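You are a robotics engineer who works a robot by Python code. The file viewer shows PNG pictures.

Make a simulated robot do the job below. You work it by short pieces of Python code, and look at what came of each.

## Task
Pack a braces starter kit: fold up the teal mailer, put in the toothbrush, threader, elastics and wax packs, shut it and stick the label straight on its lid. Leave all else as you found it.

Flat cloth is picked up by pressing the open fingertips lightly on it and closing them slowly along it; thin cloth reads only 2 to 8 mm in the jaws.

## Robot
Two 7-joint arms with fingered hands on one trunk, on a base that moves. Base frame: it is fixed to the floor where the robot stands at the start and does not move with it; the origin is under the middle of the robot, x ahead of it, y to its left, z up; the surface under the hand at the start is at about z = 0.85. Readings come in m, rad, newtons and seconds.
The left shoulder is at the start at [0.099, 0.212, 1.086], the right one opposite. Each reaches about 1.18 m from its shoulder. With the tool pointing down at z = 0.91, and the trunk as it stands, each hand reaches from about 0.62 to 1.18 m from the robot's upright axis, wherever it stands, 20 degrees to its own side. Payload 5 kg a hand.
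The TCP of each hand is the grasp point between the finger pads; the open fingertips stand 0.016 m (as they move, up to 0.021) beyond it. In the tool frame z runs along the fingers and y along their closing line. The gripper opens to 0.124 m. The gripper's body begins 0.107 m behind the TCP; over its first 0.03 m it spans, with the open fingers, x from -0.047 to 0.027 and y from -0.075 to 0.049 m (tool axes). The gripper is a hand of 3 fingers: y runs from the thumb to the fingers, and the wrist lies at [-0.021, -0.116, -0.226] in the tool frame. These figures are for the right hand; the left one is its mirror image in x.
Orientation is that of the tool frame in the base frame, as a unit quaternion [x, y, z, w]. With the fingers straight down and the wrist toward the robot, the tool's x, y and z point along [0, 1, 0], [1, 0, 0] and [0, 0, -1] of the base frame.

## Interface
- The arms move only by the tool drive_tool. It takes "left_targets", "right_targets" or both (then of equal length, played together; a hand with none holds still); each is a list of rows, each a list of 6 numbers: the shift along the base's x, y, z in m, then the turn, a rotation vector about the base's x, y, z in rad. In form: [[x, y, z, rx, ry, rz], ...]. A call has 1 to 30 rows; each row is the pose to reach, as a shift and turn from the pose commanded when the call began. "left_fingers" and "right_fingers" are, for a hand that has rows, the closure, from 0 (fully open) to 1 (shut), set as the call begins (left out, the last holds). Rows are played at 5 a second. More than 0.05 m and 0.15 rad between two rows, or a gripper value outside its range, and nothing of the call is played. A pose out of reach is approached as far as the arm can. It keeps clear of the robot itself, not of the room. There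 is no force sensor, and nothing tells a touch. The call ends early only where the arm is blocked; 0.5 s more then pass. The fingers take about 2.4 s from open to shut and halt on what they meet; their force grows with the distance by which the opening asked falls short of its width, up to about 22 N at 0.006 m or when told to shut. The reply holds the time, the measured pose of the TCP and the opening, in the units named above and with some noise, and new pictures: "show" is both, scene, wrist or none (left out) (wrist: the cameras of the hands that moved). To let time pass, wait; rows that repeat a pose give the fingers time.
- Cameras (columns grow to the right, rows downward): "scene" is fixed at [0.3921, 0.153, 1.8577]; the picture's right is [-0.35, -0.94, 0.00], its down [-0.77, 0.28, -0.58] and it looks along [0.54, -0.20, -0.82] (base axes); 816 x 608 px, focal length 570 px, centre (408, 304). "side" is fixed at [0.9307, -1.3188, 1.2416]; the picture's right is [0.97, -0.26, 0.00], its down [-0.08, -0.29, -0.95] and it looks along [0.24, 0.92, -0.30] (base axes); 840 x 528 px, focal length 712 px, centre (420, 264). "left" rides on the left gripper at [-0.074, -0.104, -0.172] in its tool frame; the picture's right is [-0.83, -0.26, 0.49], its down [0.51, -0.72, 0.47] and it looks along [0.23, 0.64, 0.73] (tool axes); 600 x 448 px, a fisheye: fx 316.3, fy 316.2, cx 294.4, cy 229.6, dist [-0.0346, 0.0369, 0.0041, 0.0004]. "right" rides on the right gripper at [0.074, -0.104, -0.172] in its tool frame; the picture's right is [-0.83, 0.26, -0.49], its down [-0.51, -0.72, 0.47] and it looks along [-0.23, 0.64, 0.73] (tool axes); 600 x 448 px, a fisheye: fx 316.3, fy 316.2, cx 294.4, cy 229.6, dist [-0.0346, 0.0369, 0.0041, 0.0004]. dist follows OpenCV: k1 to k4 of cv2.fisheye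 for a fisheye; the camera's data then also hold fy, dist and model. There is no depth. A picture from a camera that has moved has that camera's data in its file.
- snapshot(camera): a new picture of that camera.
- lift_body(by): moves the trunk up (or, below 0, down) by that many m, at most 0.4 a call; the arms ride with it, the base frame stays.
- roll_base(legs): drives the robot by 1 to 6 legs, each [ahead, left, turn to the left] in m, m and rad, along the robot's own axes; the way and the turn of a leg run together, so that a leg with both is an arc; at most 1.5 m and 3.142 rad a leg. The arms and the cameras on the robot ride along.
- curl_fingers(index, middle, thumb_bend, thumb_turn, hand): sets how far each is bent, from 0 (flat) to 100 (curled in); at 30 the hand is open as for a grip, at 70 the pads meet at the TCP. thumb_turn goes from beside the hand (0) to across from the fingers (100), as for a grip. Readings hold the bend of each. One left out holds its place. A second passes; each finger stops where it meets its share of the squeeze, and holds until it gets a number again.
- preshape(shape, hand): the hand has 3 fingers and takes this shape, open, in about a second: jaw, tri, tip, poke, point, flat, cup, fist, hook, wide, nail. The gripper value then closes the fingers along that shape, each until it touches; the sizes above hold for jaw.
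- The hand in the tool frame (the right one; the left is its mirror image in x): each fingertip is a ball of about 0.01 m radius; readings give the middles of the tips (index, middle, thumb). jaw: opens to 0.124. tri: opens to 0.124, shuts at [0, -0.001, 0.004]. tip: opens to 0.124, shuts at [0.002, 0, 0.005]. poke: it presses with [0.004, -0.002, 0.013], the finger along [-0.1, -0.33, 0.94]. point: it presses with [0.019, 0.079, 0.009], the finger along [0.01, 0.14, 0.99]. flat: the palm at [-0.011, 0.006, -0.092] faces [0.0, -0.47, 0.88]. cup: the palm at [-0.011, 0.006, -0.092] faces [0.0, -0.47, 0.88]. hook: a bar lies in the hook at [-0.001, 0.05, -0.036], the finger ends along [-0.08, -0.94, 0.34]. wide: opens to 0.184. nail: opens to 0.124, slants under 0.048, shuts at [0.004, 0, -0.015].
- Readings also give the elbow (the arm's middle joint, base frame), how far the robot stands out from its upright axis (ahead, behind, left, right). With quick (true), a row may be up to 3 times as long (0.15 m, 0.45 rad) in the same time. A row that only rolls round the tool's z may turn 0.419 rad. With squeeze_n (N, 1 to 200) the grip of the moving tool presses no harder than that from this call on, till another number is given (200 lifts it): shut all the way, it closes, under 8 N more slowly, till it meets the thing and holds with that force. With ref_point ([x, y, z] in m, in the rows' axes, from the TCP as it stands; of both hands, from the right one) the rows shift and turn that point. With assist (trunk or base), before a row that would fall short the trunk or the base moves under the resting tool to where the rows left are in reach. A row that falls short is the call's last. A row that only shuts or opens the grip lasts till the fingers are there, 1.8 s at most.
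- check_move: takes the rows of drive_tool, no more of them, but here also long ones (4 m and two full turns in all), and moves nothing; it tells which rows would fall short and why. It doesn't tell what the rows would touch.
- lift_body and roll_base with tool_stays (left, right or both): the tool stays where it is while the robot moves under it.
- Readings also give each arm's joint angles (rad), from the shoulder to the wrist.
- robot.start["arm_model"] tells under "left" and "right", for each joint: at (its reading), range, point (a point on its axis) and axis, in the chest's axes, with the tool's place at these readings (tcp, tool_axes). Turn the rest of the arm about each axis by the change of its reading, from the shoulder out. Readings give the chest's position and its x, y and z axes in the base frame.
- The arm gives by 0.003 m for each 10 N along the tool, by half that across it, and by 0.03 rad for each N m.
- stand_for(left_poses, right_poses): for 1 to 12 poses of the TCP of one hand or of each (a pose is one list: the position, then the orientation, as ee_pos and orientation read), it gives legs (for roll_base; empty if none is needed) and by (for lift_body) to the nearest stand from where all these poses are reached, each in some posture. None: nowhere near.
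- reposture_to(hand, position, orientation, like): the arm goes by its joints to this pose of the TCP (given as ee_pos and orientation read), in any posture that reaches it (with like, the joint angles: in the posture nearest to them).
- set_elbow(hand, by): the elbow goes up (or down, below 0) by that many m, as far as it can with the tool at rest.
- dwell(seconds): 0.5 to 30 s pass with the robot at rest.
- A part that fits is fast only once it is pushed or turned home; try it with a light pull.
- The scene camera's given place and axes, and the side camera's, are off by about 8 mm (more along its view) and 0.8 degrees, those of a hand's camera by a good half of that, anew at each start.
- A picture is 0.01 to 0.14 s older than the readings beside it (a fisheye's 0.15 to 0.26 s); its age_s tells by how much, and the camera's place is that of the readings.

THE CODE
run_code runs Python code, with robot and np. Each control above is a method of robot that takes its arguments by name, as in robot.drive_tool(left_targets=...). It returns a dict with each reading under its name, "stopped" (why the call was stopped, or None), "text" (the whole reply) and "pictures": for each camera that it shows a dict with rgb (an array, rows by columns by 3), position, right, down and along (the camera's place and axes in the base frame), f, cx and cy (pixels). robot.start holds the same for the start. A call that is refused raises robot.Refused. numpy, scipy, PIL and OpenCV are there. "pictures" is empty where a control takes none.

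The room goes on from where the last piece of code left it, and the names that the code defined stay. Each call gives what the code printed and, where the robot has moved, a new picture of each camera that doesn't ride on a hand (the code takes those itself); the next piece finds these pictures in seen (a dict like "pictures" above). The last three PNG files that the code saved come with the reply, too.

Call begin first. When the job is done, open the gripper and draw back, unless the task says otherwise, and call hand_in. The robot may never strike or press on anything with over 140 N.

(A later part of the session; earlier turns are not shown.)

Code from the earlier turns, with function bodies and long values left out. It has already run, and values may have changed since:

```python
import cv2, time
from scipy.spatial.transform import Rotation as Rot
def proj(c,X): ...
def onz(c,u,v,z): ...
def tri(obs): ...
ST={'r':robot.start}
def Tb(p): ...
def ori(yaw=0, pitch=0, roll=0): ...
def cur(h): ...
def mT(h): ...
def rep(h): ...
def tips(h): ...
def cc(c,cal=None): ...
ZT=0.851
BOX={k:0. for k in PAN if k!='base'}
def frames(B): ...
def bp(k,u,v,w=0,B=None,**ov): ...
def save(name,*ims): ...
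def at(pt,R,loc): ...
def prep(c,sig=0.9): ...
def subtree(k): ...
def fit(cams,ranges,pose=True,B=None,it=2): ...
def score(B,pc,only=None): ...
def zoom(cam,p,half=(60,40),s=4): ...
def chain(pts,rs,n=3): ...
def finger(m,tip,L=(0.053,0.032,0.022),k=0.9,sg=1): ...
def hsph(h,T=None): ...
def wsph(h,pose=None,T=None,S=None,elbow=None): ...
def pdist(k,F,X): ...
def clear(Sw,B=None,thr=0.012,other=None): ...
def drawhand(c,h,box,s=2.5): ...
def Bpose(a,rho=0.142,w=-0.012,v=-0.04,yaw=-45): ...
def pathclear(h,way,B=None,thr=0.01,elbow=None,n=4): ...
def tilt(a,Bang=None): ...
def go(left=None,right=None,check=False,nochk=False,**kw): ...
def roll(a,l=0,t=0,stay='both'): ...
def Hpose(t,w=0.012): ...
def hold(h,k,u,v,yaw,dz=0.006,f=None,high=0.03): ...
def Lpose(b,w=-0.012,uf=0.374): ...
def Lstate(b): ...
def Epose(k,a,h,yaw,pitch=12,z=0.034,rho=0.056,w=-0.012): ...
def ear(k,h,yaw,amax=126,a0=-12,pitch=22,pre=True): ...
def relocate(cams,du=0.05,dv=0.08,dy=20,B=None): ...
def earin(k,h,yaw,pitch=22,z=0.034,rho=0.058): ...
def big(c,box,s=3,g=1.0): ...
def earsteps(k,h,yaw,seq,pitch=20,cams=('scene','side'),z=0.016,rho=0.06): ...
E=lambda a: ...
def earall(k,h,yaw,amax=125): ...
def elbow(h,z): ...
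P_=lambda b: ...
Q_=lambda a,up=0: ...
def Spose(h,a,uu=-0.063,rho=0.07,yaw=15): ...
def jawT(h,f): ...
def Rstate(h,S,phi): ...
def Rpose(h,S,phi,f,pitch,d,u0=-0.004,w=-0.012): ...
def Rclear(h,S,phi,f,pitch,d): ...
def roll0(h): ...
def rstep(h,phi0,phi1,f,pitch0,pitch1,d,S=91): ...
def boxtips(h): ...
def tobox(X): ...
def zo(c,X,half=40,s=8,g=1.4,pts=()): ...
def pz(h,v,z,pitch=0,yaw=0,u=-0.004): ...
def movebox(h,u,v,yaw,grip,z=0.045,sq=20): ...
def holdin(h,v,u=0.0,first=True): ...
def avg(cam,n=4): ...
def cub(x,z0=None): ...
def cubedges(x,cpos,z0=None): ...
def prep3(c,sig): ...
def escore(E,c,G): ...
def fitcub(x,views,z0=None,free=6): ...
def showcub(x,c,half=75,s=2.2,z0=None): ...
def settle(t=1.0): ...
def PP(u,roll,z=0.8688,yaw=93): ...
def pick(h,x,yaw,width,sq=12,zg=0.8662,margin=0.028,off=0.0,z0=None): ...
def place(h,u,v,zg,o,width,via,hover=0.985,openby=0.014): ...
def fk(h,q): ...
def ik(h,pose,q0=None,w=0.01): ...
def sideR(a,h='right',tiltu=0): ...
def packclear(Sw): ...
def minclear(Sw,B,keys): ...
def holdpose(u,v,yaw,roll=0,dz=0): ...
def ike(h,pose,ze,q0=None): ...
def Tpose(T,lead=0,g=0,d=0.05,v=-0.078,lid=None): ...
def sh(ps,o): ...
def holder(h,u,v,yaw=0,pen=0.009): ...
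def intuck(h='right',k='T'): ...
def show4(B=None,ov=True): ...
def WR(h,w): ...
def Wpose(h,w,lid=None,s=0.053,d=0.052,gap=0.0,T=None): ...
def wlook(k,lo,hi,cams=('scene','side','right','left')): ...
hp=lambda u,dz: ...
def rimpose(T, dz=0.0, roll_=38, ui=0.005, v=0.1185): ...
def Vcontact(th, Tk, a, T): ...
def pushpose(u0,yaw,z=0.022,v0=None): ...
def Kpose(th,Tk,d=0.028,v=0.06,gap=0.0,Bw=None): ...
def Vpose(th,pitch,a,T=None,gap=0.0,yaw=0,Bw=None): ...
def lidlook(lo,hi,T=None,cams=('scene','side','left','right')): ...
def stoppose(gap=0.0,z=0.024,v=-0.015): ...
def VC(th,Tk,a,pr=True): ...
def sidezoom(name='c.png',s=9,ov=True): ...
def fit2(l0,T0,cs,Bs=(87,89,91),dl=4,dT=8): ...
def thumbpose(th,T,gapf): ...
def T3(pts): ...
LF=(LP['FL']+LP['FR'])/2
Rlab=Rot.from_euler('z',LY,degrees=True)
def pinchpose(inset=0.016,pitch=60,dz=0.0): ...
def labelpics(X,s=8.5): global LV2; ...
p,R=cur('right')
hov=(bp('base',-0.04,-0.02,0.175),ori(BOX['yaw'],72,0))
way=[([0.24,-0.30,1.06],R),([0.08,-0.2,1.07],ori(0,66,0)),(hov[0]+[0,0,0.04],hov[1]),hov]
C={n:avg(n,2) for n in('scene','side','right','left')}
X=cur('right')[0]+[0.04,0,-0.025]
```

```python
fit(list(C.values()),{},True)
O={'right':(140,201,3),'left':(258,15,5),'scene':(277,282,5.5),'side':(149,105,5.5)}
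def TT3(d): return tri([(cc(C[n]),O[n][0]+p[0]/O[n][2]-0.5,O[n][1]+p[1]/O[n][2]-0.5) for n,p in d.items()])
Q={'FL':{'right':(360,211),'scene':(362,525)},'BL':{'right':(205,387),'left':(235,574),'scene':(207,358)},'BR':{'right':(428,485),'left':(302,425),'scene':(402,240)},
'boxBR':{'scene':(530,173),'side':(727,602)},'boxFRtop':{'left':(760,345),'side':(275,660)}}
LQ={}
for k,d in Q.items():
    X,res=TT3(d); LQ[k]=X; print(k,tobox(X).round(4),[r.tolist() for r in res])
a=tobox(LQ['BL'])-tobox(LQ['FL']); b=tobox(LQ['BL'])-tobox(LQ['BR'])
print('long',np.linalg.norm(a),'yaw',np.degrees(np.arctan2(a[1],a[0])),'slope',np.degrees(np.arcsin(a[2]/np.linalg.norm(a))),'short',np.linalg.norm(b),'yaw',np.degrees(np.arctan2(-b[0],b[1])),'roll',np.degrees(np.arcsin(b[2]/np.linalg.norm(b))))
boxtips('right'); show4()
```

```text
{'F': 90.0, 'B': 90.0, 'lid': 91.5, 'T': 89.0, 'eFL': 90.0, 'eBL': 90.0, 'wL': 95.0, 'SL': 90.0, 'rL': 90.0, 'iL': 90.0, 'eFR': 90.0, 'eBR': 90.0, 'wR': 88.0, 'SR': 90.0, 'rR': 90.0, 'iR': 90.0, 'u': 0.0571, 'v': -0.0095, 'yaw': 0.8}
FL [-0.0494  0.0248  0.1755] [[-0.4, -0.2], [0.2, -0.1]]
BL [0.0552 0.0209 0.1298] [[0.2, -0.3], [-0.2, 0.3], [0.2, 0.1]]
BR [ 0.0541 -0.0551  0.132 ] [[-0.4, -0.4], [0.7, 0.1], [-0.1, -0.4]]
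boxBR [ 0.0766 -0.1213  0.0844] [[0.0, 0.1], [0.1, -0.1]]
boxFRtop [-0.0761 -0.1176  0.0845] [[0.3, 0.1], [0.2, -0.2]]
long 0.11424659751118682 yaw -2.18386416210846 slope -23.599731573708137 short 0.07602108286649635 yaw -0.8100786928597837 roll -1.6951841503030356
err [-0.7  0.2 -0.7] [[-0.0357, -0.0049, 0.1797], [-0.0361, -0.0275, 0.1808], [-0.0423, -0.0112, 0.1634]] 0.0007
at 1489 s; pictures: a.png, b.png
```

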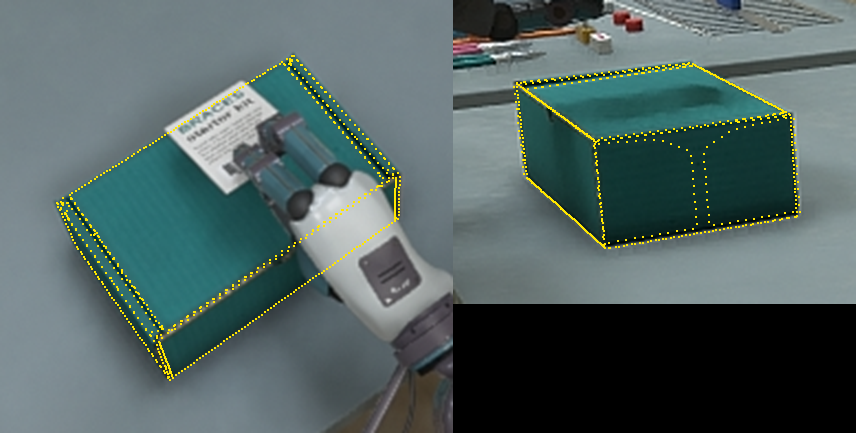

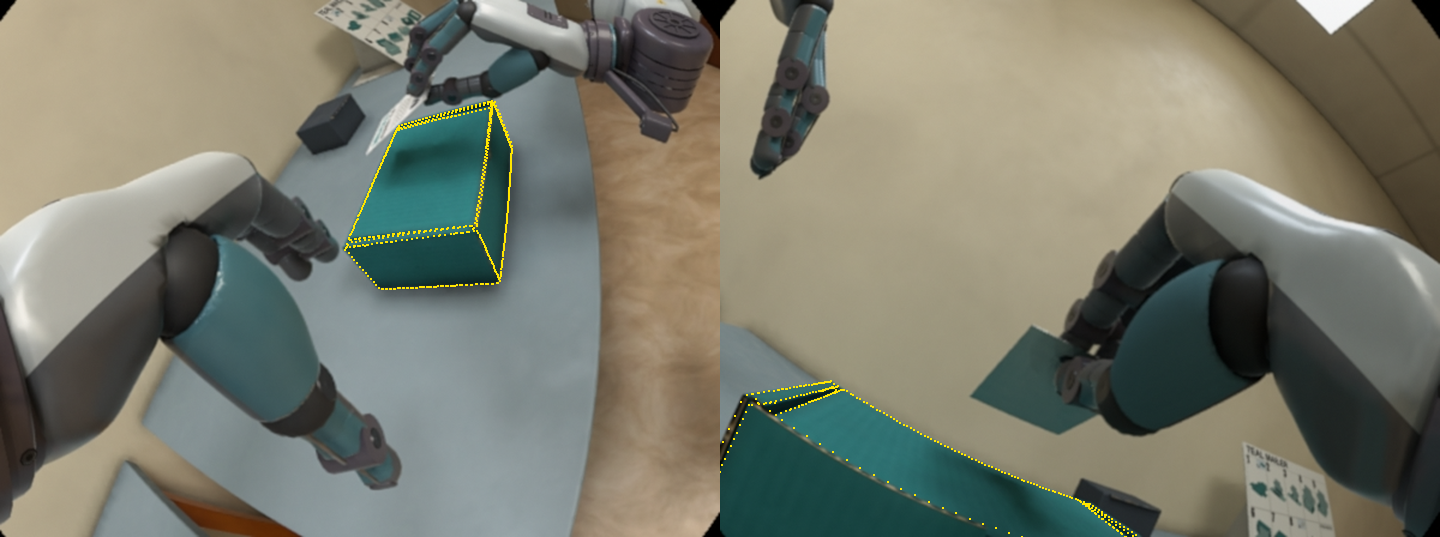

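```python
E0=(LQ['BL']+LQ['BR'])/2; p,R=mT('right'); Eloc=R.inv().apply(E0-p)
Rb=Rot.from_euler('z',BOX['yaw'],degrees=True)
Rn=Rb*Rot.from_euler('xz',[1.7,1.1],degrees=True)*Rb.inv()*cur('right')[1]
def Epose(z,u=0.0575,v=-0.020,R=None): return at(bp('base',u,v,z),R or Rn,Eloc)
elbow('right',1.12)
go(right=[Epose(0.125),Epose(0.096)],step=0.006,astep=0.03); print(Tb(ST['r']['right_elbow']),clear(wsph('right'),thr=0.04))
go(left=cur('left'),lf=0.72,quiet=True); settle(1.5); TP=np.array(ST['r']['left_fingertips'])
def pin(u,v=-0.02,z=0.0,roll_=8):
    R0=ori(-90,0,0); d=R0.apply(TP[2]-TP[0]); Qa,_=Rot.align_vectors([[0,1,0]],[d/np.linalg.norm(d)])
    R=Rb*Rot.from_euler('y',-roll_,degrees=True)*Qa*R0
    return at(bp('lid',0.1596+0.0766-u,v,-0.0105-z),R,(TP[0]+TP[2])/2)
ps=pin(0.047); print(tobox(ps[0]+ps[1].apply(TP)).round(4)); Rw=wsph('right',Epose(0.08))
print(clear(wsph('left',ps,elbow=np.array([-0.25,0.52,1.15])),thr=0.02,other=Rw))
wl=[([0.08,0.2,1.06],ps[1]),(ps[0]+[0.02,0.07,0.075],ps[1]),(ps[0]+[0.02,0.0,0.05],ps[1])]
go(left=wl[:2],step=0.02); settle(0.8)
C={n:avg(n,2) for n in('scene','side','right','left')}
X=bp('base',0.01,-0.02,0.11)
save('a.png',zo(C['right'],X,130,3,1.3),zo(C['left'],X,130,3,1.3)); save('b.png',zo(C['scene'],X,70,5.5,1.3),zo(C['side'],X,70,5.5,1.3))
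```

```text
right elbow [-0.2864 -0.4638  1.1208] [1.66, 0.712, -1.852, 2.136, -0.853, -1.595, 1.843]
right at [ 0.0172 -0.0275  0.9916] err mm [-0.8  0.7  0.4] rot err deg [ 0.1 -0.   0.1] J [ 1.61  0.71 -1.87  2.08 -0.91 -1.58  1.93]
[-0.2958 -0.4673  1.1022] thumb-F:22 thumb-T:27 thumb-lid:27
[[ 0.0467 -0.0473  0.0927]
 [ 0.0695 -0.0447  0.096 ]
 [ 0.0467  0.0073  0.0927]]
index-lid:-1 thumb-lid:-1 middle-lid:2 middle-B:3 index-B:20 thumb-B:20
left at [0.1243 0.0401 1.0236] err mm [-2.9 -1.1 -0.7] rot err deg [ 0.3  0.2 -0. ] J [ 1.72  0.54 -1.14  1.45  1.56 -1.17 -0.65]
right crop origin (np.int64(138), np.int64(207)) scale 3
left crop origin (np.int64(243), np.int64(76)) scale 3
scene crop origin (np.int64(278), np.int64(287)) scale 5.5
side crop origin (np.int64(158), np.int64(125)) scale 5.5
at 1500 s; pictures: scene, side, a.png, b.png
```

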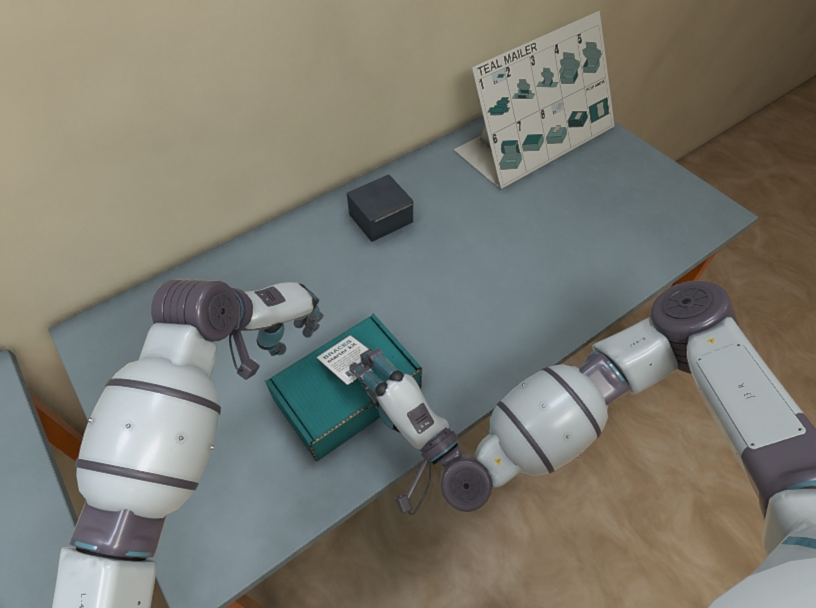

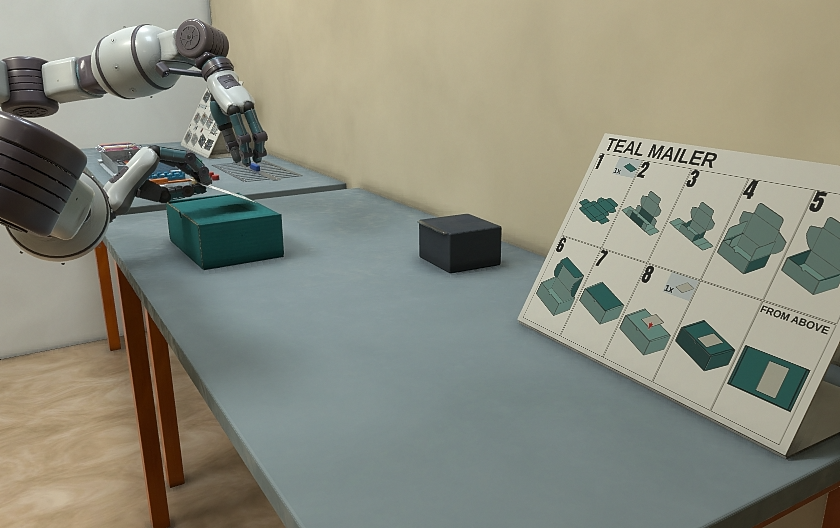

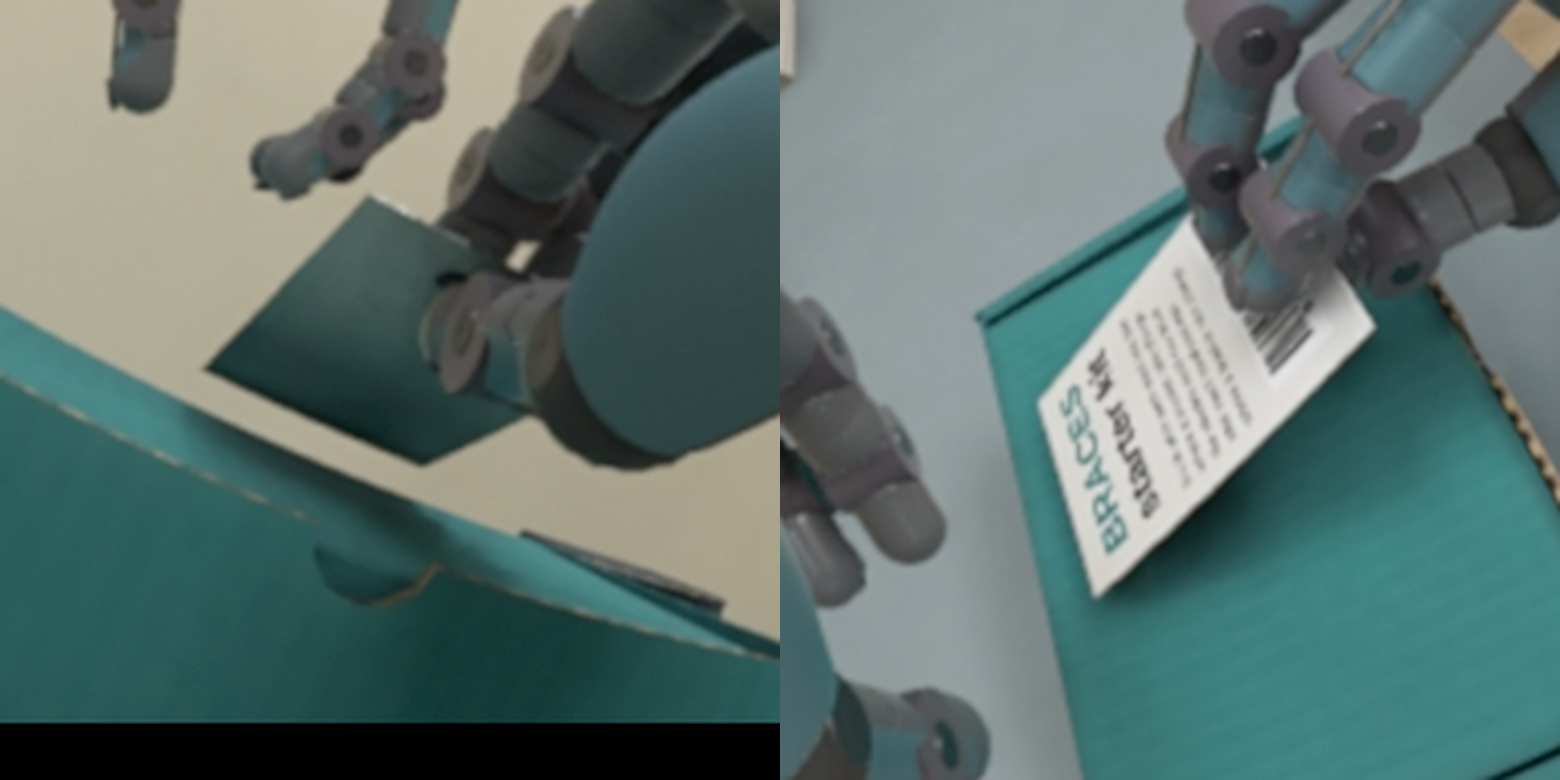

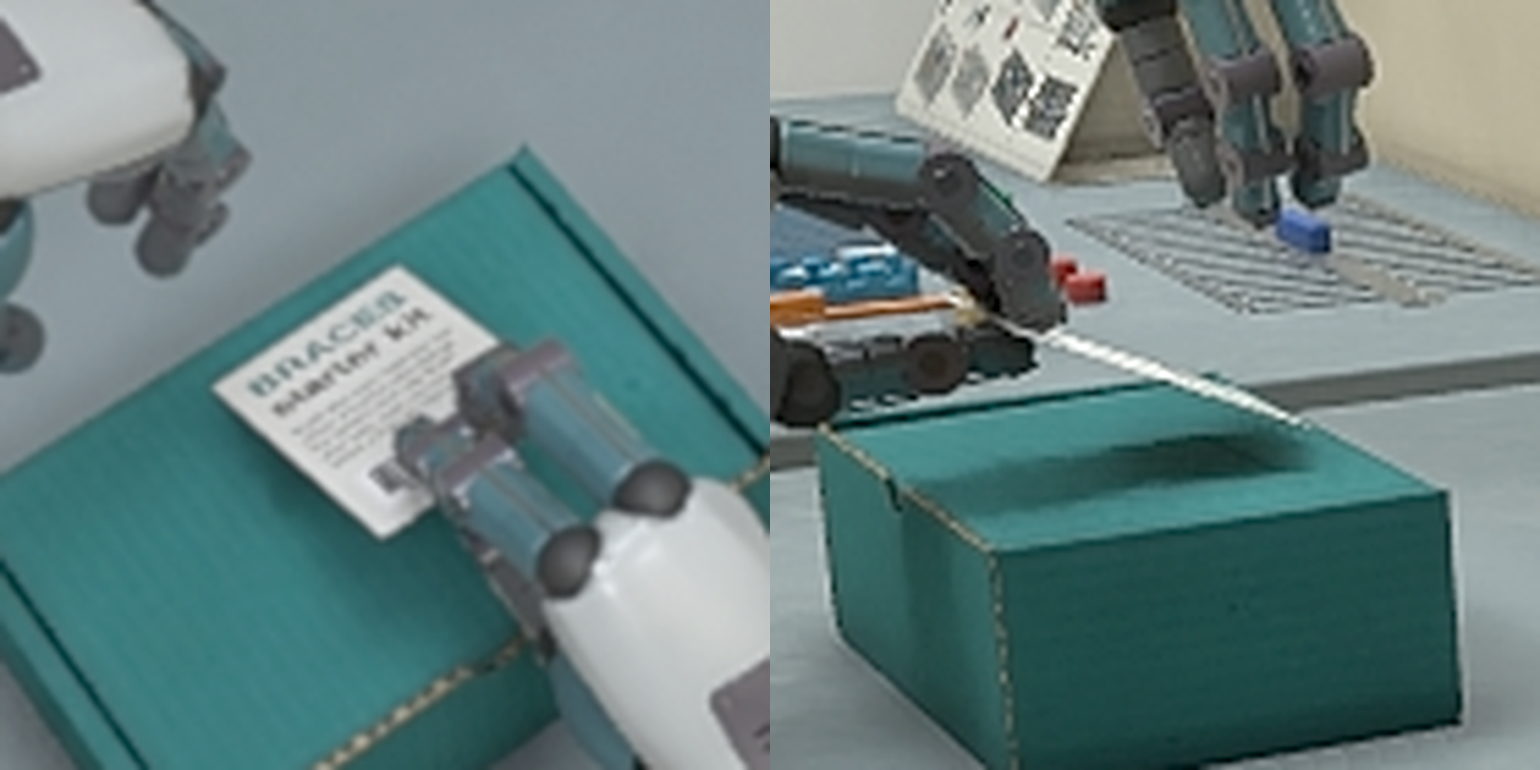

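```python
O={'right':(138,207,3),'left':(243,76,3),'scene':(278,287,5.5),'side':(158,125,5.5)}
Q={'FL':{'right':(371,194),'left':(597,328),'scene':(383,541)},'BL':{'right':(204,369),'left':(316,599),'scene':(213,388)},'BR':{'right':(424,466),'left':(257,403),'scene':(398,265)},
'boxBR':{'scene':(526,143),'side':(678,492),'left':(196,318)}}
for k,d in Q.items():
    X,res=TT3(d); LQ[k]=X; print(k,tobox(X).round(4),[r.tolist() for r in res])
a=tobox(LQ['BL'])-tobox(LQ['FL']); b=tobox(LQ['BL'])-tobox(LQ['BR'])
print('long',np.linalg.norm(a),'yaw',np.degrees(np.arctan2(a[1],a[0])),'slope',np.degrees(np.arcsin(a[2]/np.linalg.norm(a))),'short',np.linalg.norm(b),'yaw',np.degrees(np.arctan2(-b[0],b[1])),'roll',np.degrees(np.arcsin(b[2]/np.linalg.norm(b))))
def px(n,p): return onz(cc(C[n]),O[n][0]+p[0]/O[n][2]-0.5,O[n][1]+p[1]/O[n][2]-0.5,ZT+0.085)
for n,pts in (('scene',[(2,472),(510,165)]),('left',[(205,330),(306,778)])):
    A=[tobox(px(n,p)) for p in pts]; print(n,'hinge',np.round(A,4).tolist(),np.degrees(np.arctan2(-(A[0]-A[1])[0],(A[0]-A[1])[1])))
```

```text
FL [-0.0494  0.019   0.1415] [[0.3, -0.2], [1.1, 0.9], [0.2, -0.5]]
BL [0.0556 0.0216 0.0942] [[-0.2, -0.3], [0.7, 0.7], [0.3, -0.5]]
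BR [ 0.0577 -0.0549  0.0945] [[0.3, -0.4], [0.9, 0.9], [0.2, -0.5]]
boxBR [ 0.0774 -0.1216  0.0844] [[-0.4, 0.2], [0.5, -0.1], [0.6, -0.7]]
long 0.11521257491675678 yaw 1.46345184832853 slope -24.268433309379947 short 0.0766236367570625 yaw 1.5701294624486848 roll -0.28908999857392326
scene hinge [[0.0768, 0.0939, 0.084], [0.0733, -0.1125, 0.084]] -0.977900976747533
left hinge [[0.076, -0.1127, 0.084], [0.0766, 0.0677, 0.084]] 179.82630431687784
at 1500 s; pictures: none, as the robot has not moved
```

```python
E0=(LQ['BL']+LQ['BR'])/2; p,R=mT('right'); Eloc=R.inv().apply(E0-p)
Rn=Rb*Rot.from_euler('xz',[0.3,-1.6],degrees=True)*Rb.inv()*R
go(right=Epose(0.091),step=0.002,astep=0.01,quiet=True); settle(0.8)
C={n:avg(n,2) for n in('scene','right','left')}
def corner_refine(c,X,r=4):
    # corner from two fitted edges is overkill; show the overlay instead
    return None
tg=[bp('base',u,v,0.091 if u>0 else 0.138) for u,v in((0.0575,0.018),(0.0575,-0.058),(-0.0475,0.018))]
save('a.png',zo(C['left'],X,110,4,1.3,[(t,(255,0,0)) for t in tg]),zo(C['scene'],X,45,9.5,1.3,[(t,(255,0,0)) for t in tg]))
```

```text
left crop origin (np.int64(198), np.int64(71)) scale 4
scene crop origin (np.int64(328), np.int64(268)) scale 9.5
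at 1502 s; pictures: scene, side, a.png
```

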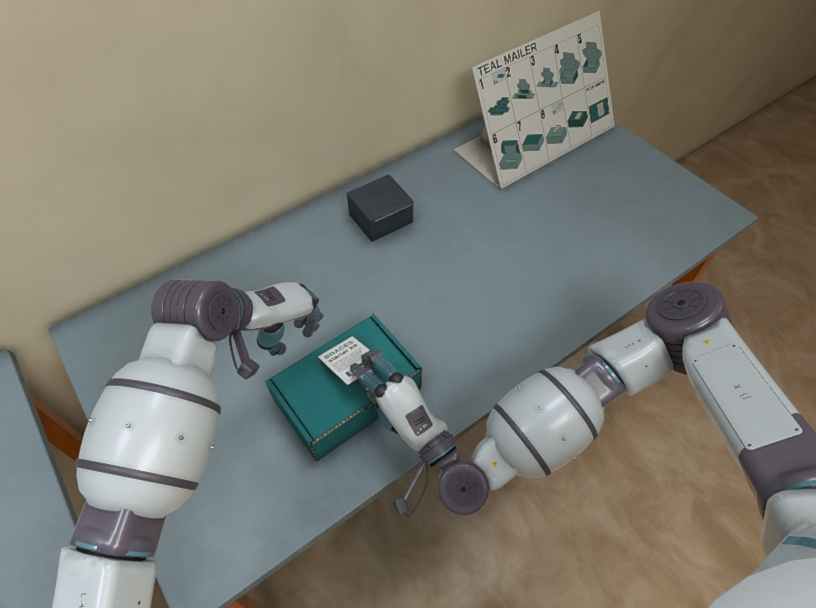

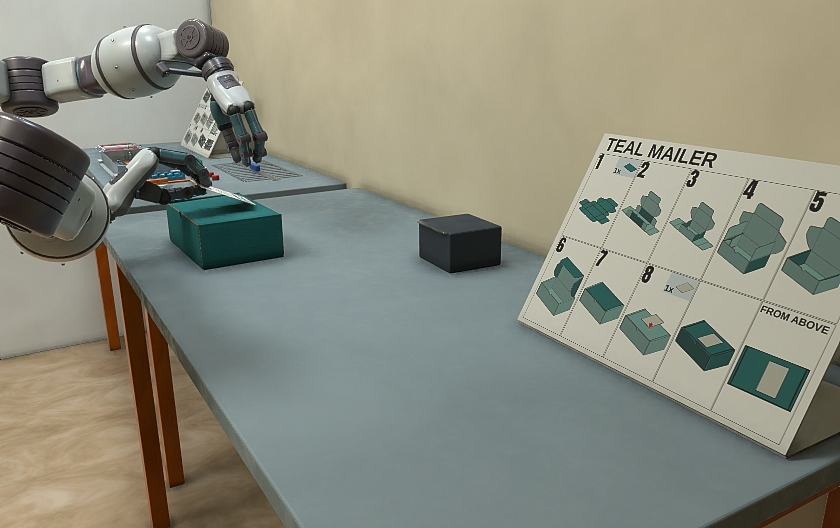

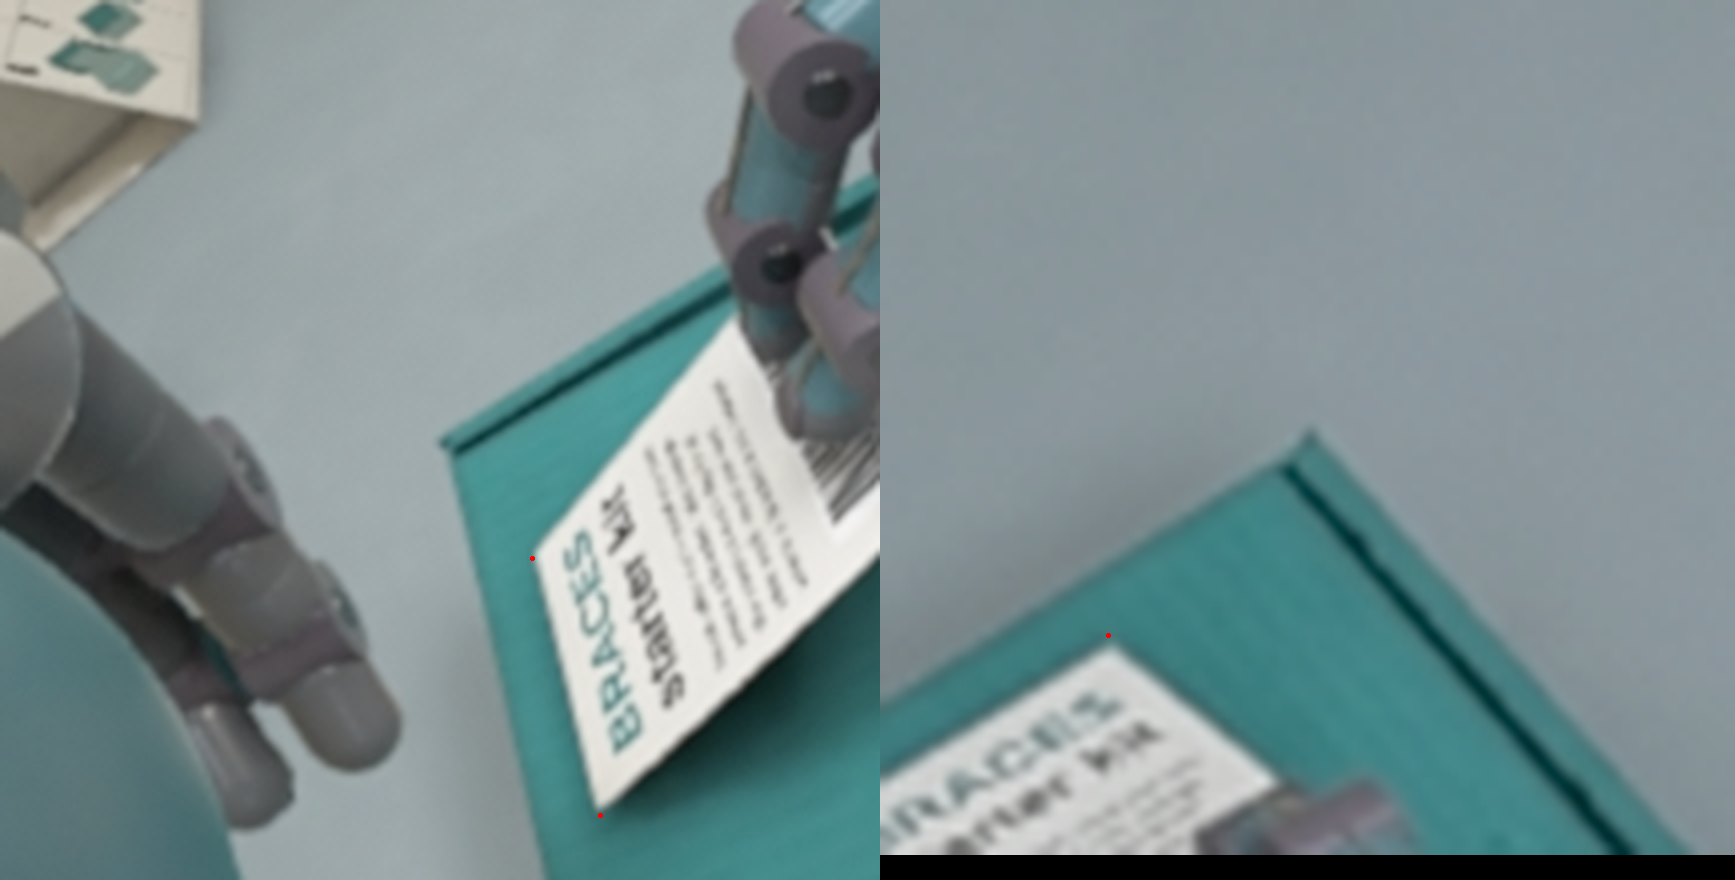

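```python
go(right=Epose(0.0805,u=0.057),step=0.002,quiet=True); settle(0.6)
ps=pin(0.047)
go(left=[(ps[0]+[0.012,0.0,0.04],ps[1]),(ps[0]+[0,0,0.015],ps[1])],step=0.01,quiet=True); settle(0.5); boxtips('left')
XL=bp('base',0.01,-0.02,0.1)
def lpics(a=None):
    global C
    C={n:avg(n,2) for n in('scene','side','right','left')}
    save('a.png',zo(C['right'],XL,130,3,1.3),zo(C['left'],XL,130,3,1.3)); save('b.png',zo(C['scene'],XL,70,5.5,1.3),zo(C['side'],XL,60,6.4,1.3))
go(left=[(ps[0]+[0,0,-0.003],ps[1])],step=0.002,quiet=True); settle(0.8); boxtips('left'); boxtips('right')
lpics()
```

```text
err [-1.   0.4 -1.6] [[0.0455, -0.0471, 0.1057], [0.0685, -0.0443, 0.1094], [0.0458, 0.0077, 0.1061]] 0.0342
err [ 2.  -0.8 11.1] [[0.0485, -0.0502, 0.1001], [0.0714, -0.0456, 0.1039], [0.0498, 0.007, 0.1021]] 0.0364
err [-2.1 -0.1  0.4] [[-0.0354, -0.0091, 0.131], [-0.0355, -0.0346, 0.1305], [-0.0419, -0.0171, 0.1146]] 0.0003
right crop origin (np.int64(138), np.int64(203)) scale 3
left crop origin (np.int64(211), np.int64(133)) scale 3
scene crop origin (np.int64(279), np.int64(290)) scale 5.5
side crop origin (np.int64(168), np.int64(140)) scale 6.4
at 1510 s; pictures: scene, side, a.png, b.png
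```

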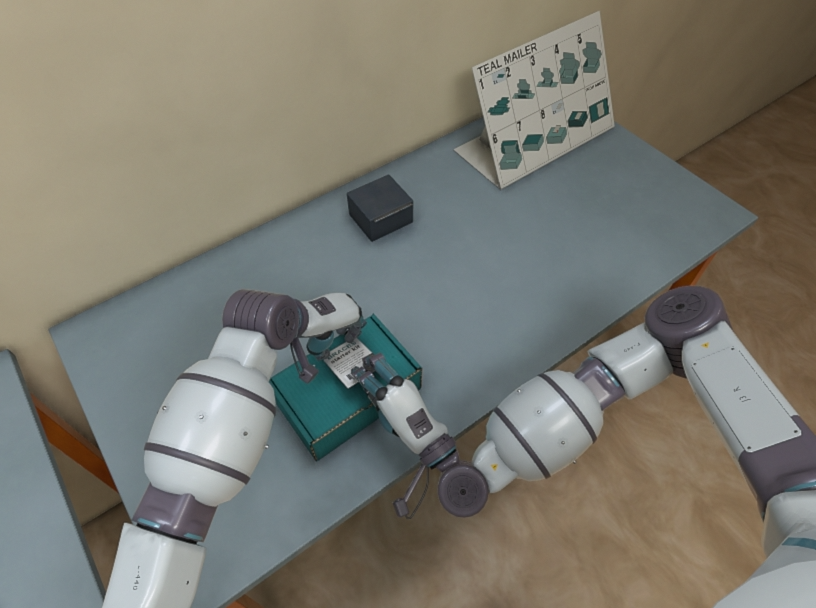

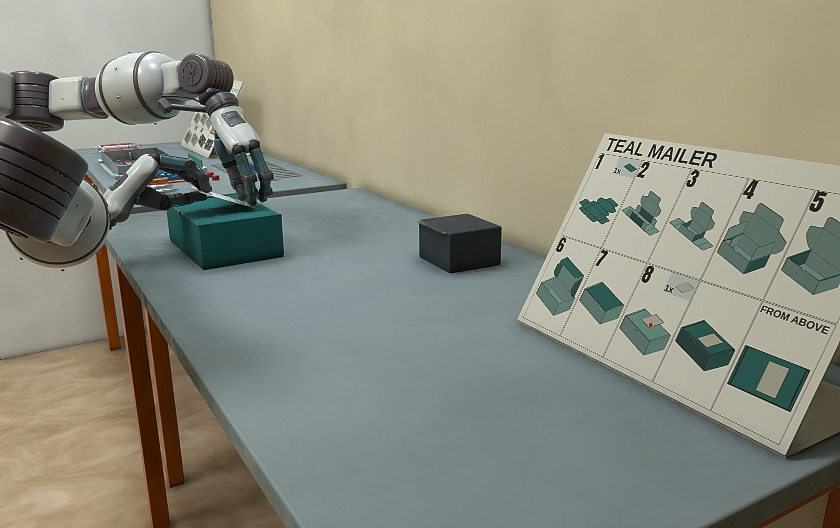

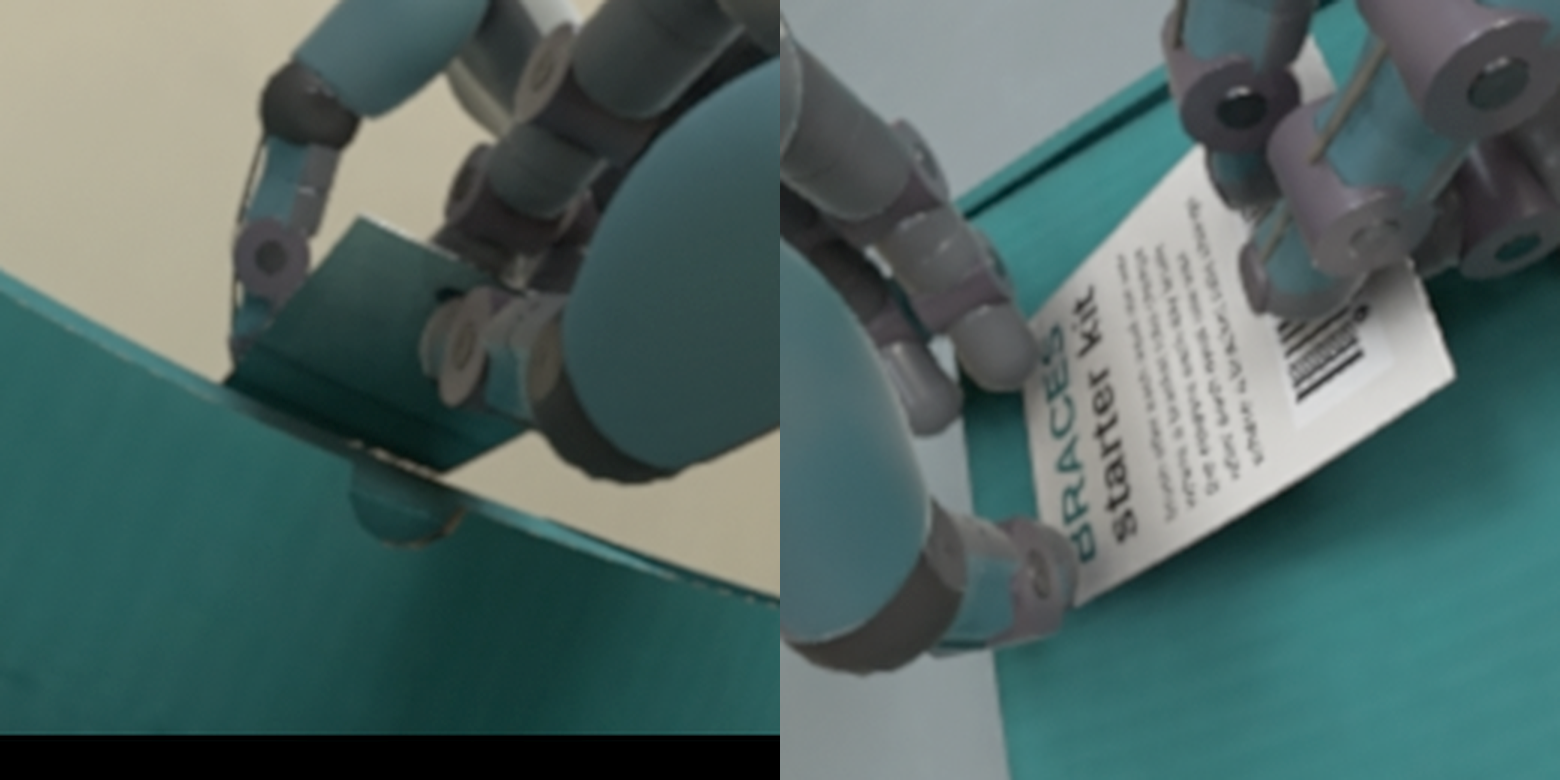

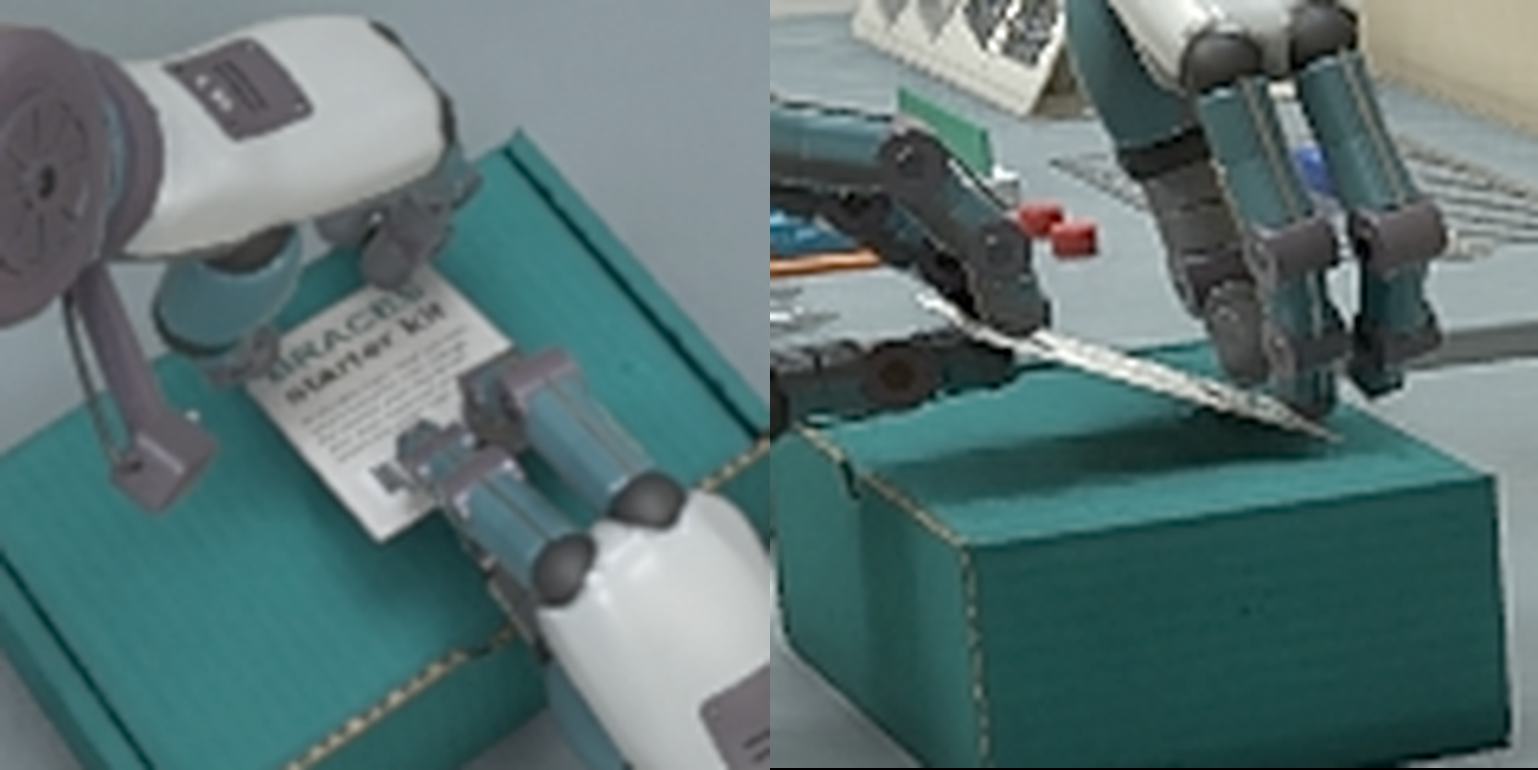

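```python
go(left=[(ps[0]+[0,0,0.0035],ps[1])],step=0.002,quiet=True); settle(0.5); boxtips('left')
p,R=cur('right')
go(right=(p+Rb.apply([-0.001,0,-0.002]),R),rf=0.87,squeeze_n=200,quiet=True); settle(1.0); boxtips('right'); boxtips('left'); print(clear(wsph('right'),thr=0.015))
p,R=cur('right')
go(right=[(p+Rb.apply([-0.012,0,0]),R),(p+Rb.apply([-0.04,0,0]),R)],step=0.002,quiet=True); settle(0.8); boxtips('left')
lpics()
```

```text
err [0.9 0.1 3.6] [[0.0463, -0.0473, 0.1002], [0.0703, -0.0453, 0.1033], [0.05, 0.0067, 0.1009]] 0.0349
err [-0.9 -0.3  0.8] [[-0.0319, -0.0106, 0.14], [-0.0324, -0.0347, 0.1393], [-0.046, -0.0181, 0.099]] 0.0209
err [0.3 0.4 3.4] [[0.0456, -0.0471, 0.1], [0.0696, -0.045, 0.103], [0.0454, 0.0095, 0.099]] 0.0343
thumb-F:-5 thumb-lid:-1 thumb-T:0
err [0.3 1.  1.2] [[0.0456, -0.0465, 0.0978], [0.0697, -0.0444, 0.1009], [0.0468, 0.0084, 0.0976]] 0.0359
right crop origin (np.int64(123), np.int64(199)) scale 3
left crop origin (np.int64(207), np.int64(130)) scale 3
scene crop origin (np.int64(279), np.int64(290)) scale 5.5
side crop origin (np.int64(168), np.int64(140)) scale 6.4
at 1519 s; pictures: scene, side, a.png, b.png
```

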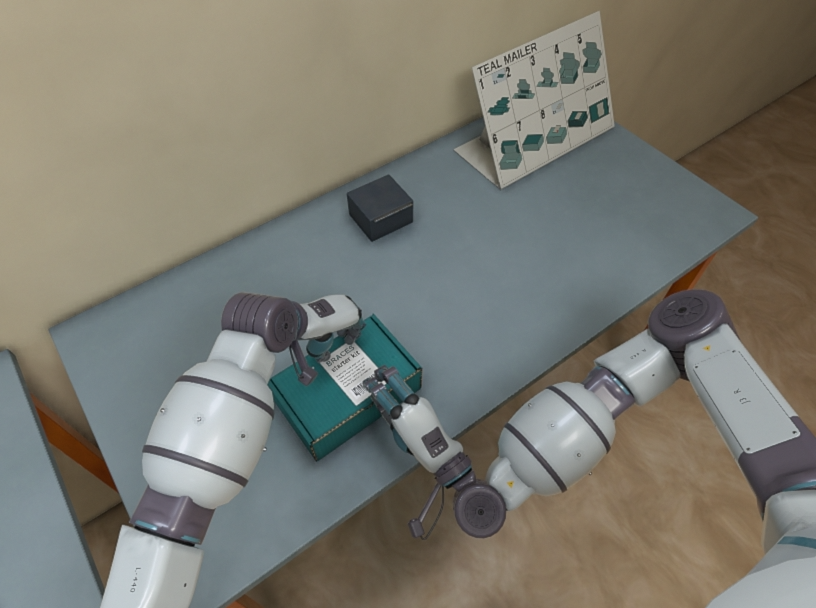

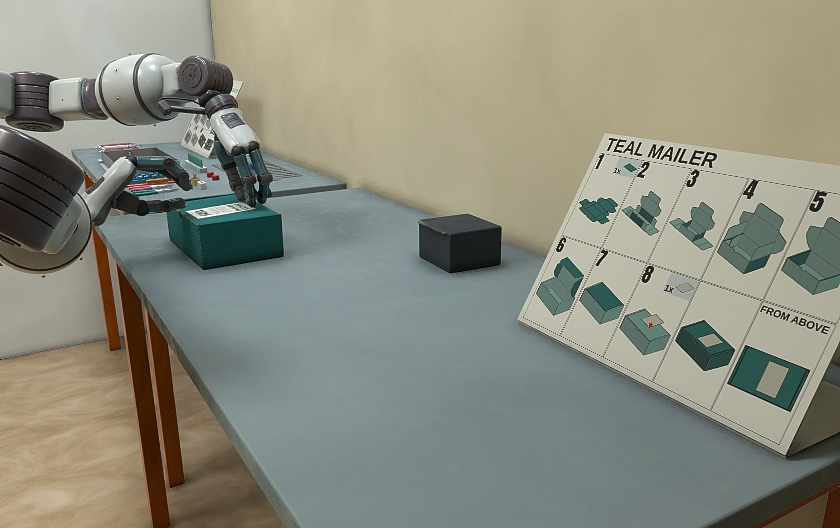

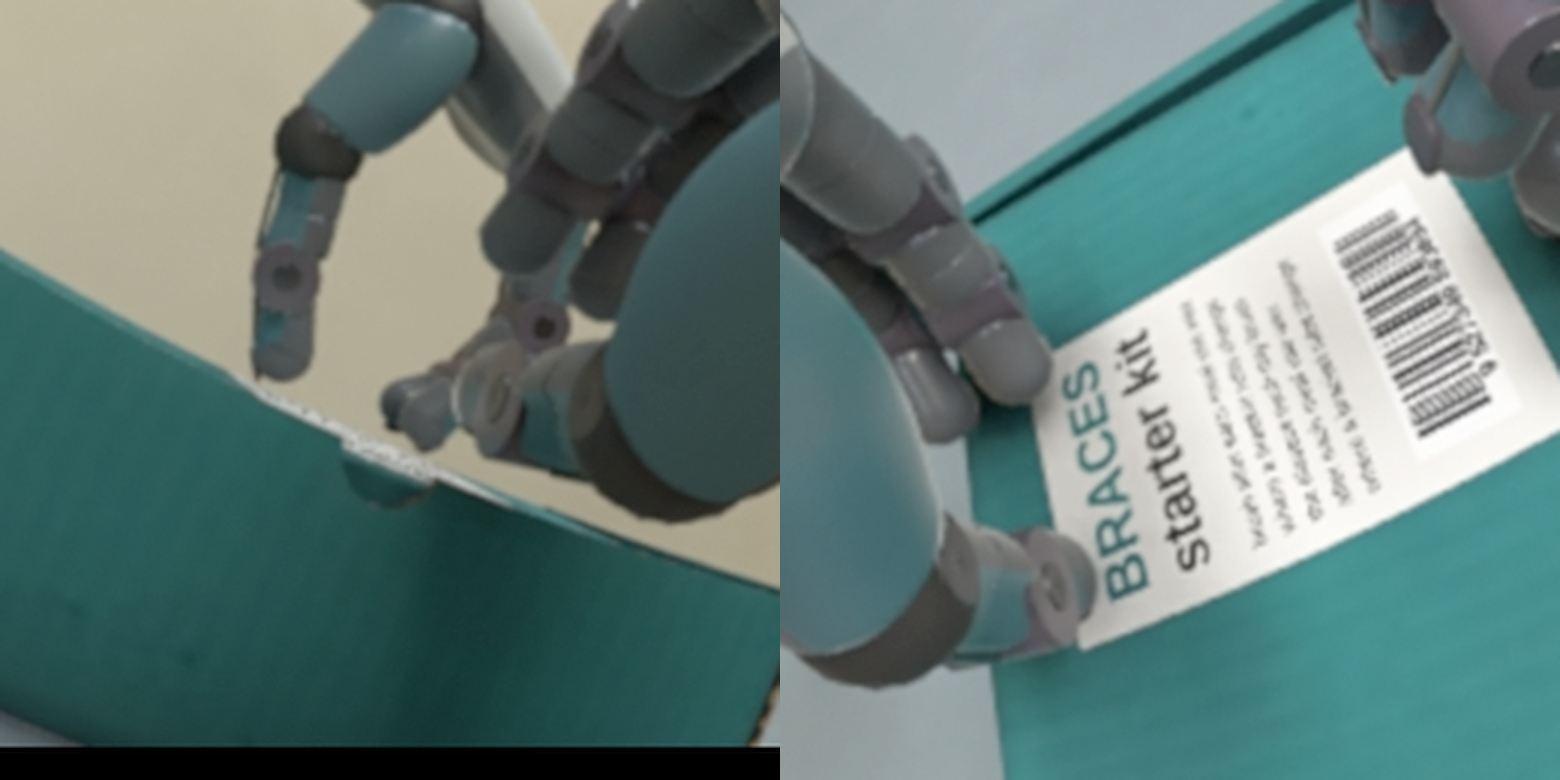

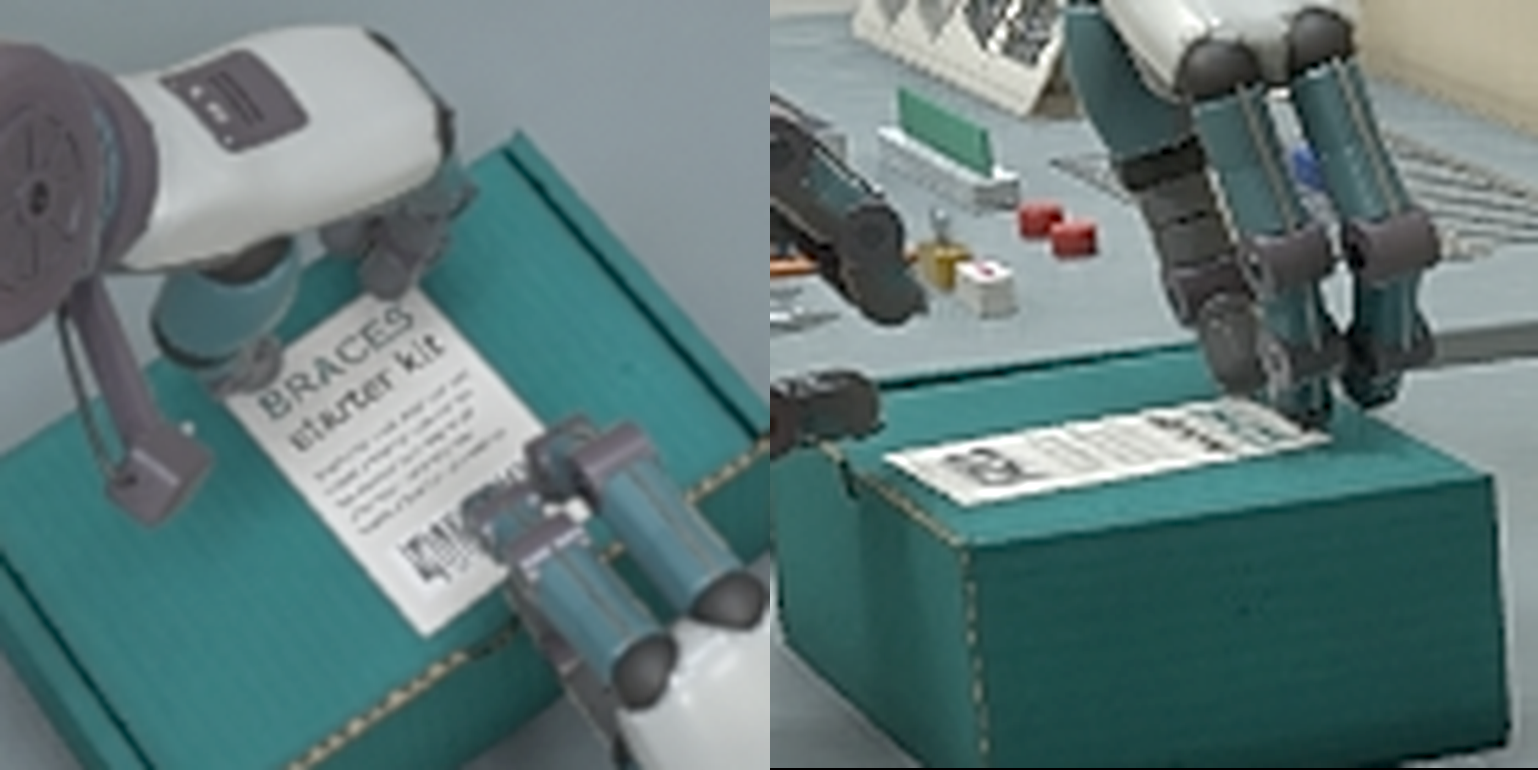

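```python
p,R=cur('right')
go(right=[(p+[-0.01,0,0.03],R),(p+[-0.01,-0.1,0.09],R),([-0.03,-0.27,1.08],ori(15,45,0))],step=0.015,astep=0.06); print(Tb(ST['r']['right_elbow']))
ps=pin(0.047)
go(left=[(ps[0]+[0,0,0.02],ps[1]),(ps[0]+[0.02,0.08,0.08],ps[1])],step=0.008,quiet=True); settle(0.8)
def orthobox(c,z=0.0848,ppm=3000):
    us=np.arange(0.1,-0.1,-1/ppm); vs=np.arange(0.14,-0.14,-1/ppm); F=frames(BOX)['base']
    G_=np.stack(np.broadcast_arrays(us[:,None],vs[None,:],z-0.001),-1)@F[0].T+F[1]; uv=proj(cc(c),G_).astype(np.float32)
    return cv2.remap(c['rgb'],uv[...,0],uv[...,1],cv2.INTER_CUBIC)
def labelfit(im,ppm=3000):
    m=(im.min(2)>0.62*np.percentile(im[180:420,400:560].min(2),80)+0.38*np.median(im[150:450,150:300].min(2))).astype(np.uint8)
    m[:105]=0; m[500:]=0; m[:,:320]=0; m[:,660:]=0
    cn=max(cv2.findContours(m,cv2.RETR_EXTERNAL,cv2.CHAIN_APPROX_NONE)[0],key=cv2.contourArea); (x,y),(w,h),a=cv2.minAreaRect(cn)
    if w>h: w,h,a=h,w,a-90
    print('centre u,v',round(0.1-y/ppm,4),round(0.14-x/ppm,4),'size',round(h/ppm,4),round(w/ppm,4),'yaw',round(-((a+45)%90-45),2))
C={n:avg(n,3) for n in('scene','left')}
ims=[orthobox(C[n]) for n in C]
for im in ims: labelfit(im)
save('a.png',*ims)
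```

```text
right at [-0.0291 -0.2696  1.0794] err mm [ 0.9  0.4 -0.6] rot err deg [ 0.1 -0.  -0.2] J [ 1.98  1.48 -1.81  2.32 -0.24 -0.57  1.72]
[-0.574  -0.6513  1.2508]
centre u,v -0.0057 -0.0182 size 0.1165 0.0768 yaw 2.08
centre u,v -0.0035 -0.0197 size 0.1149 0.0764 yaw 1.27
at 1528 s; pictures: scene, side, a.png
```

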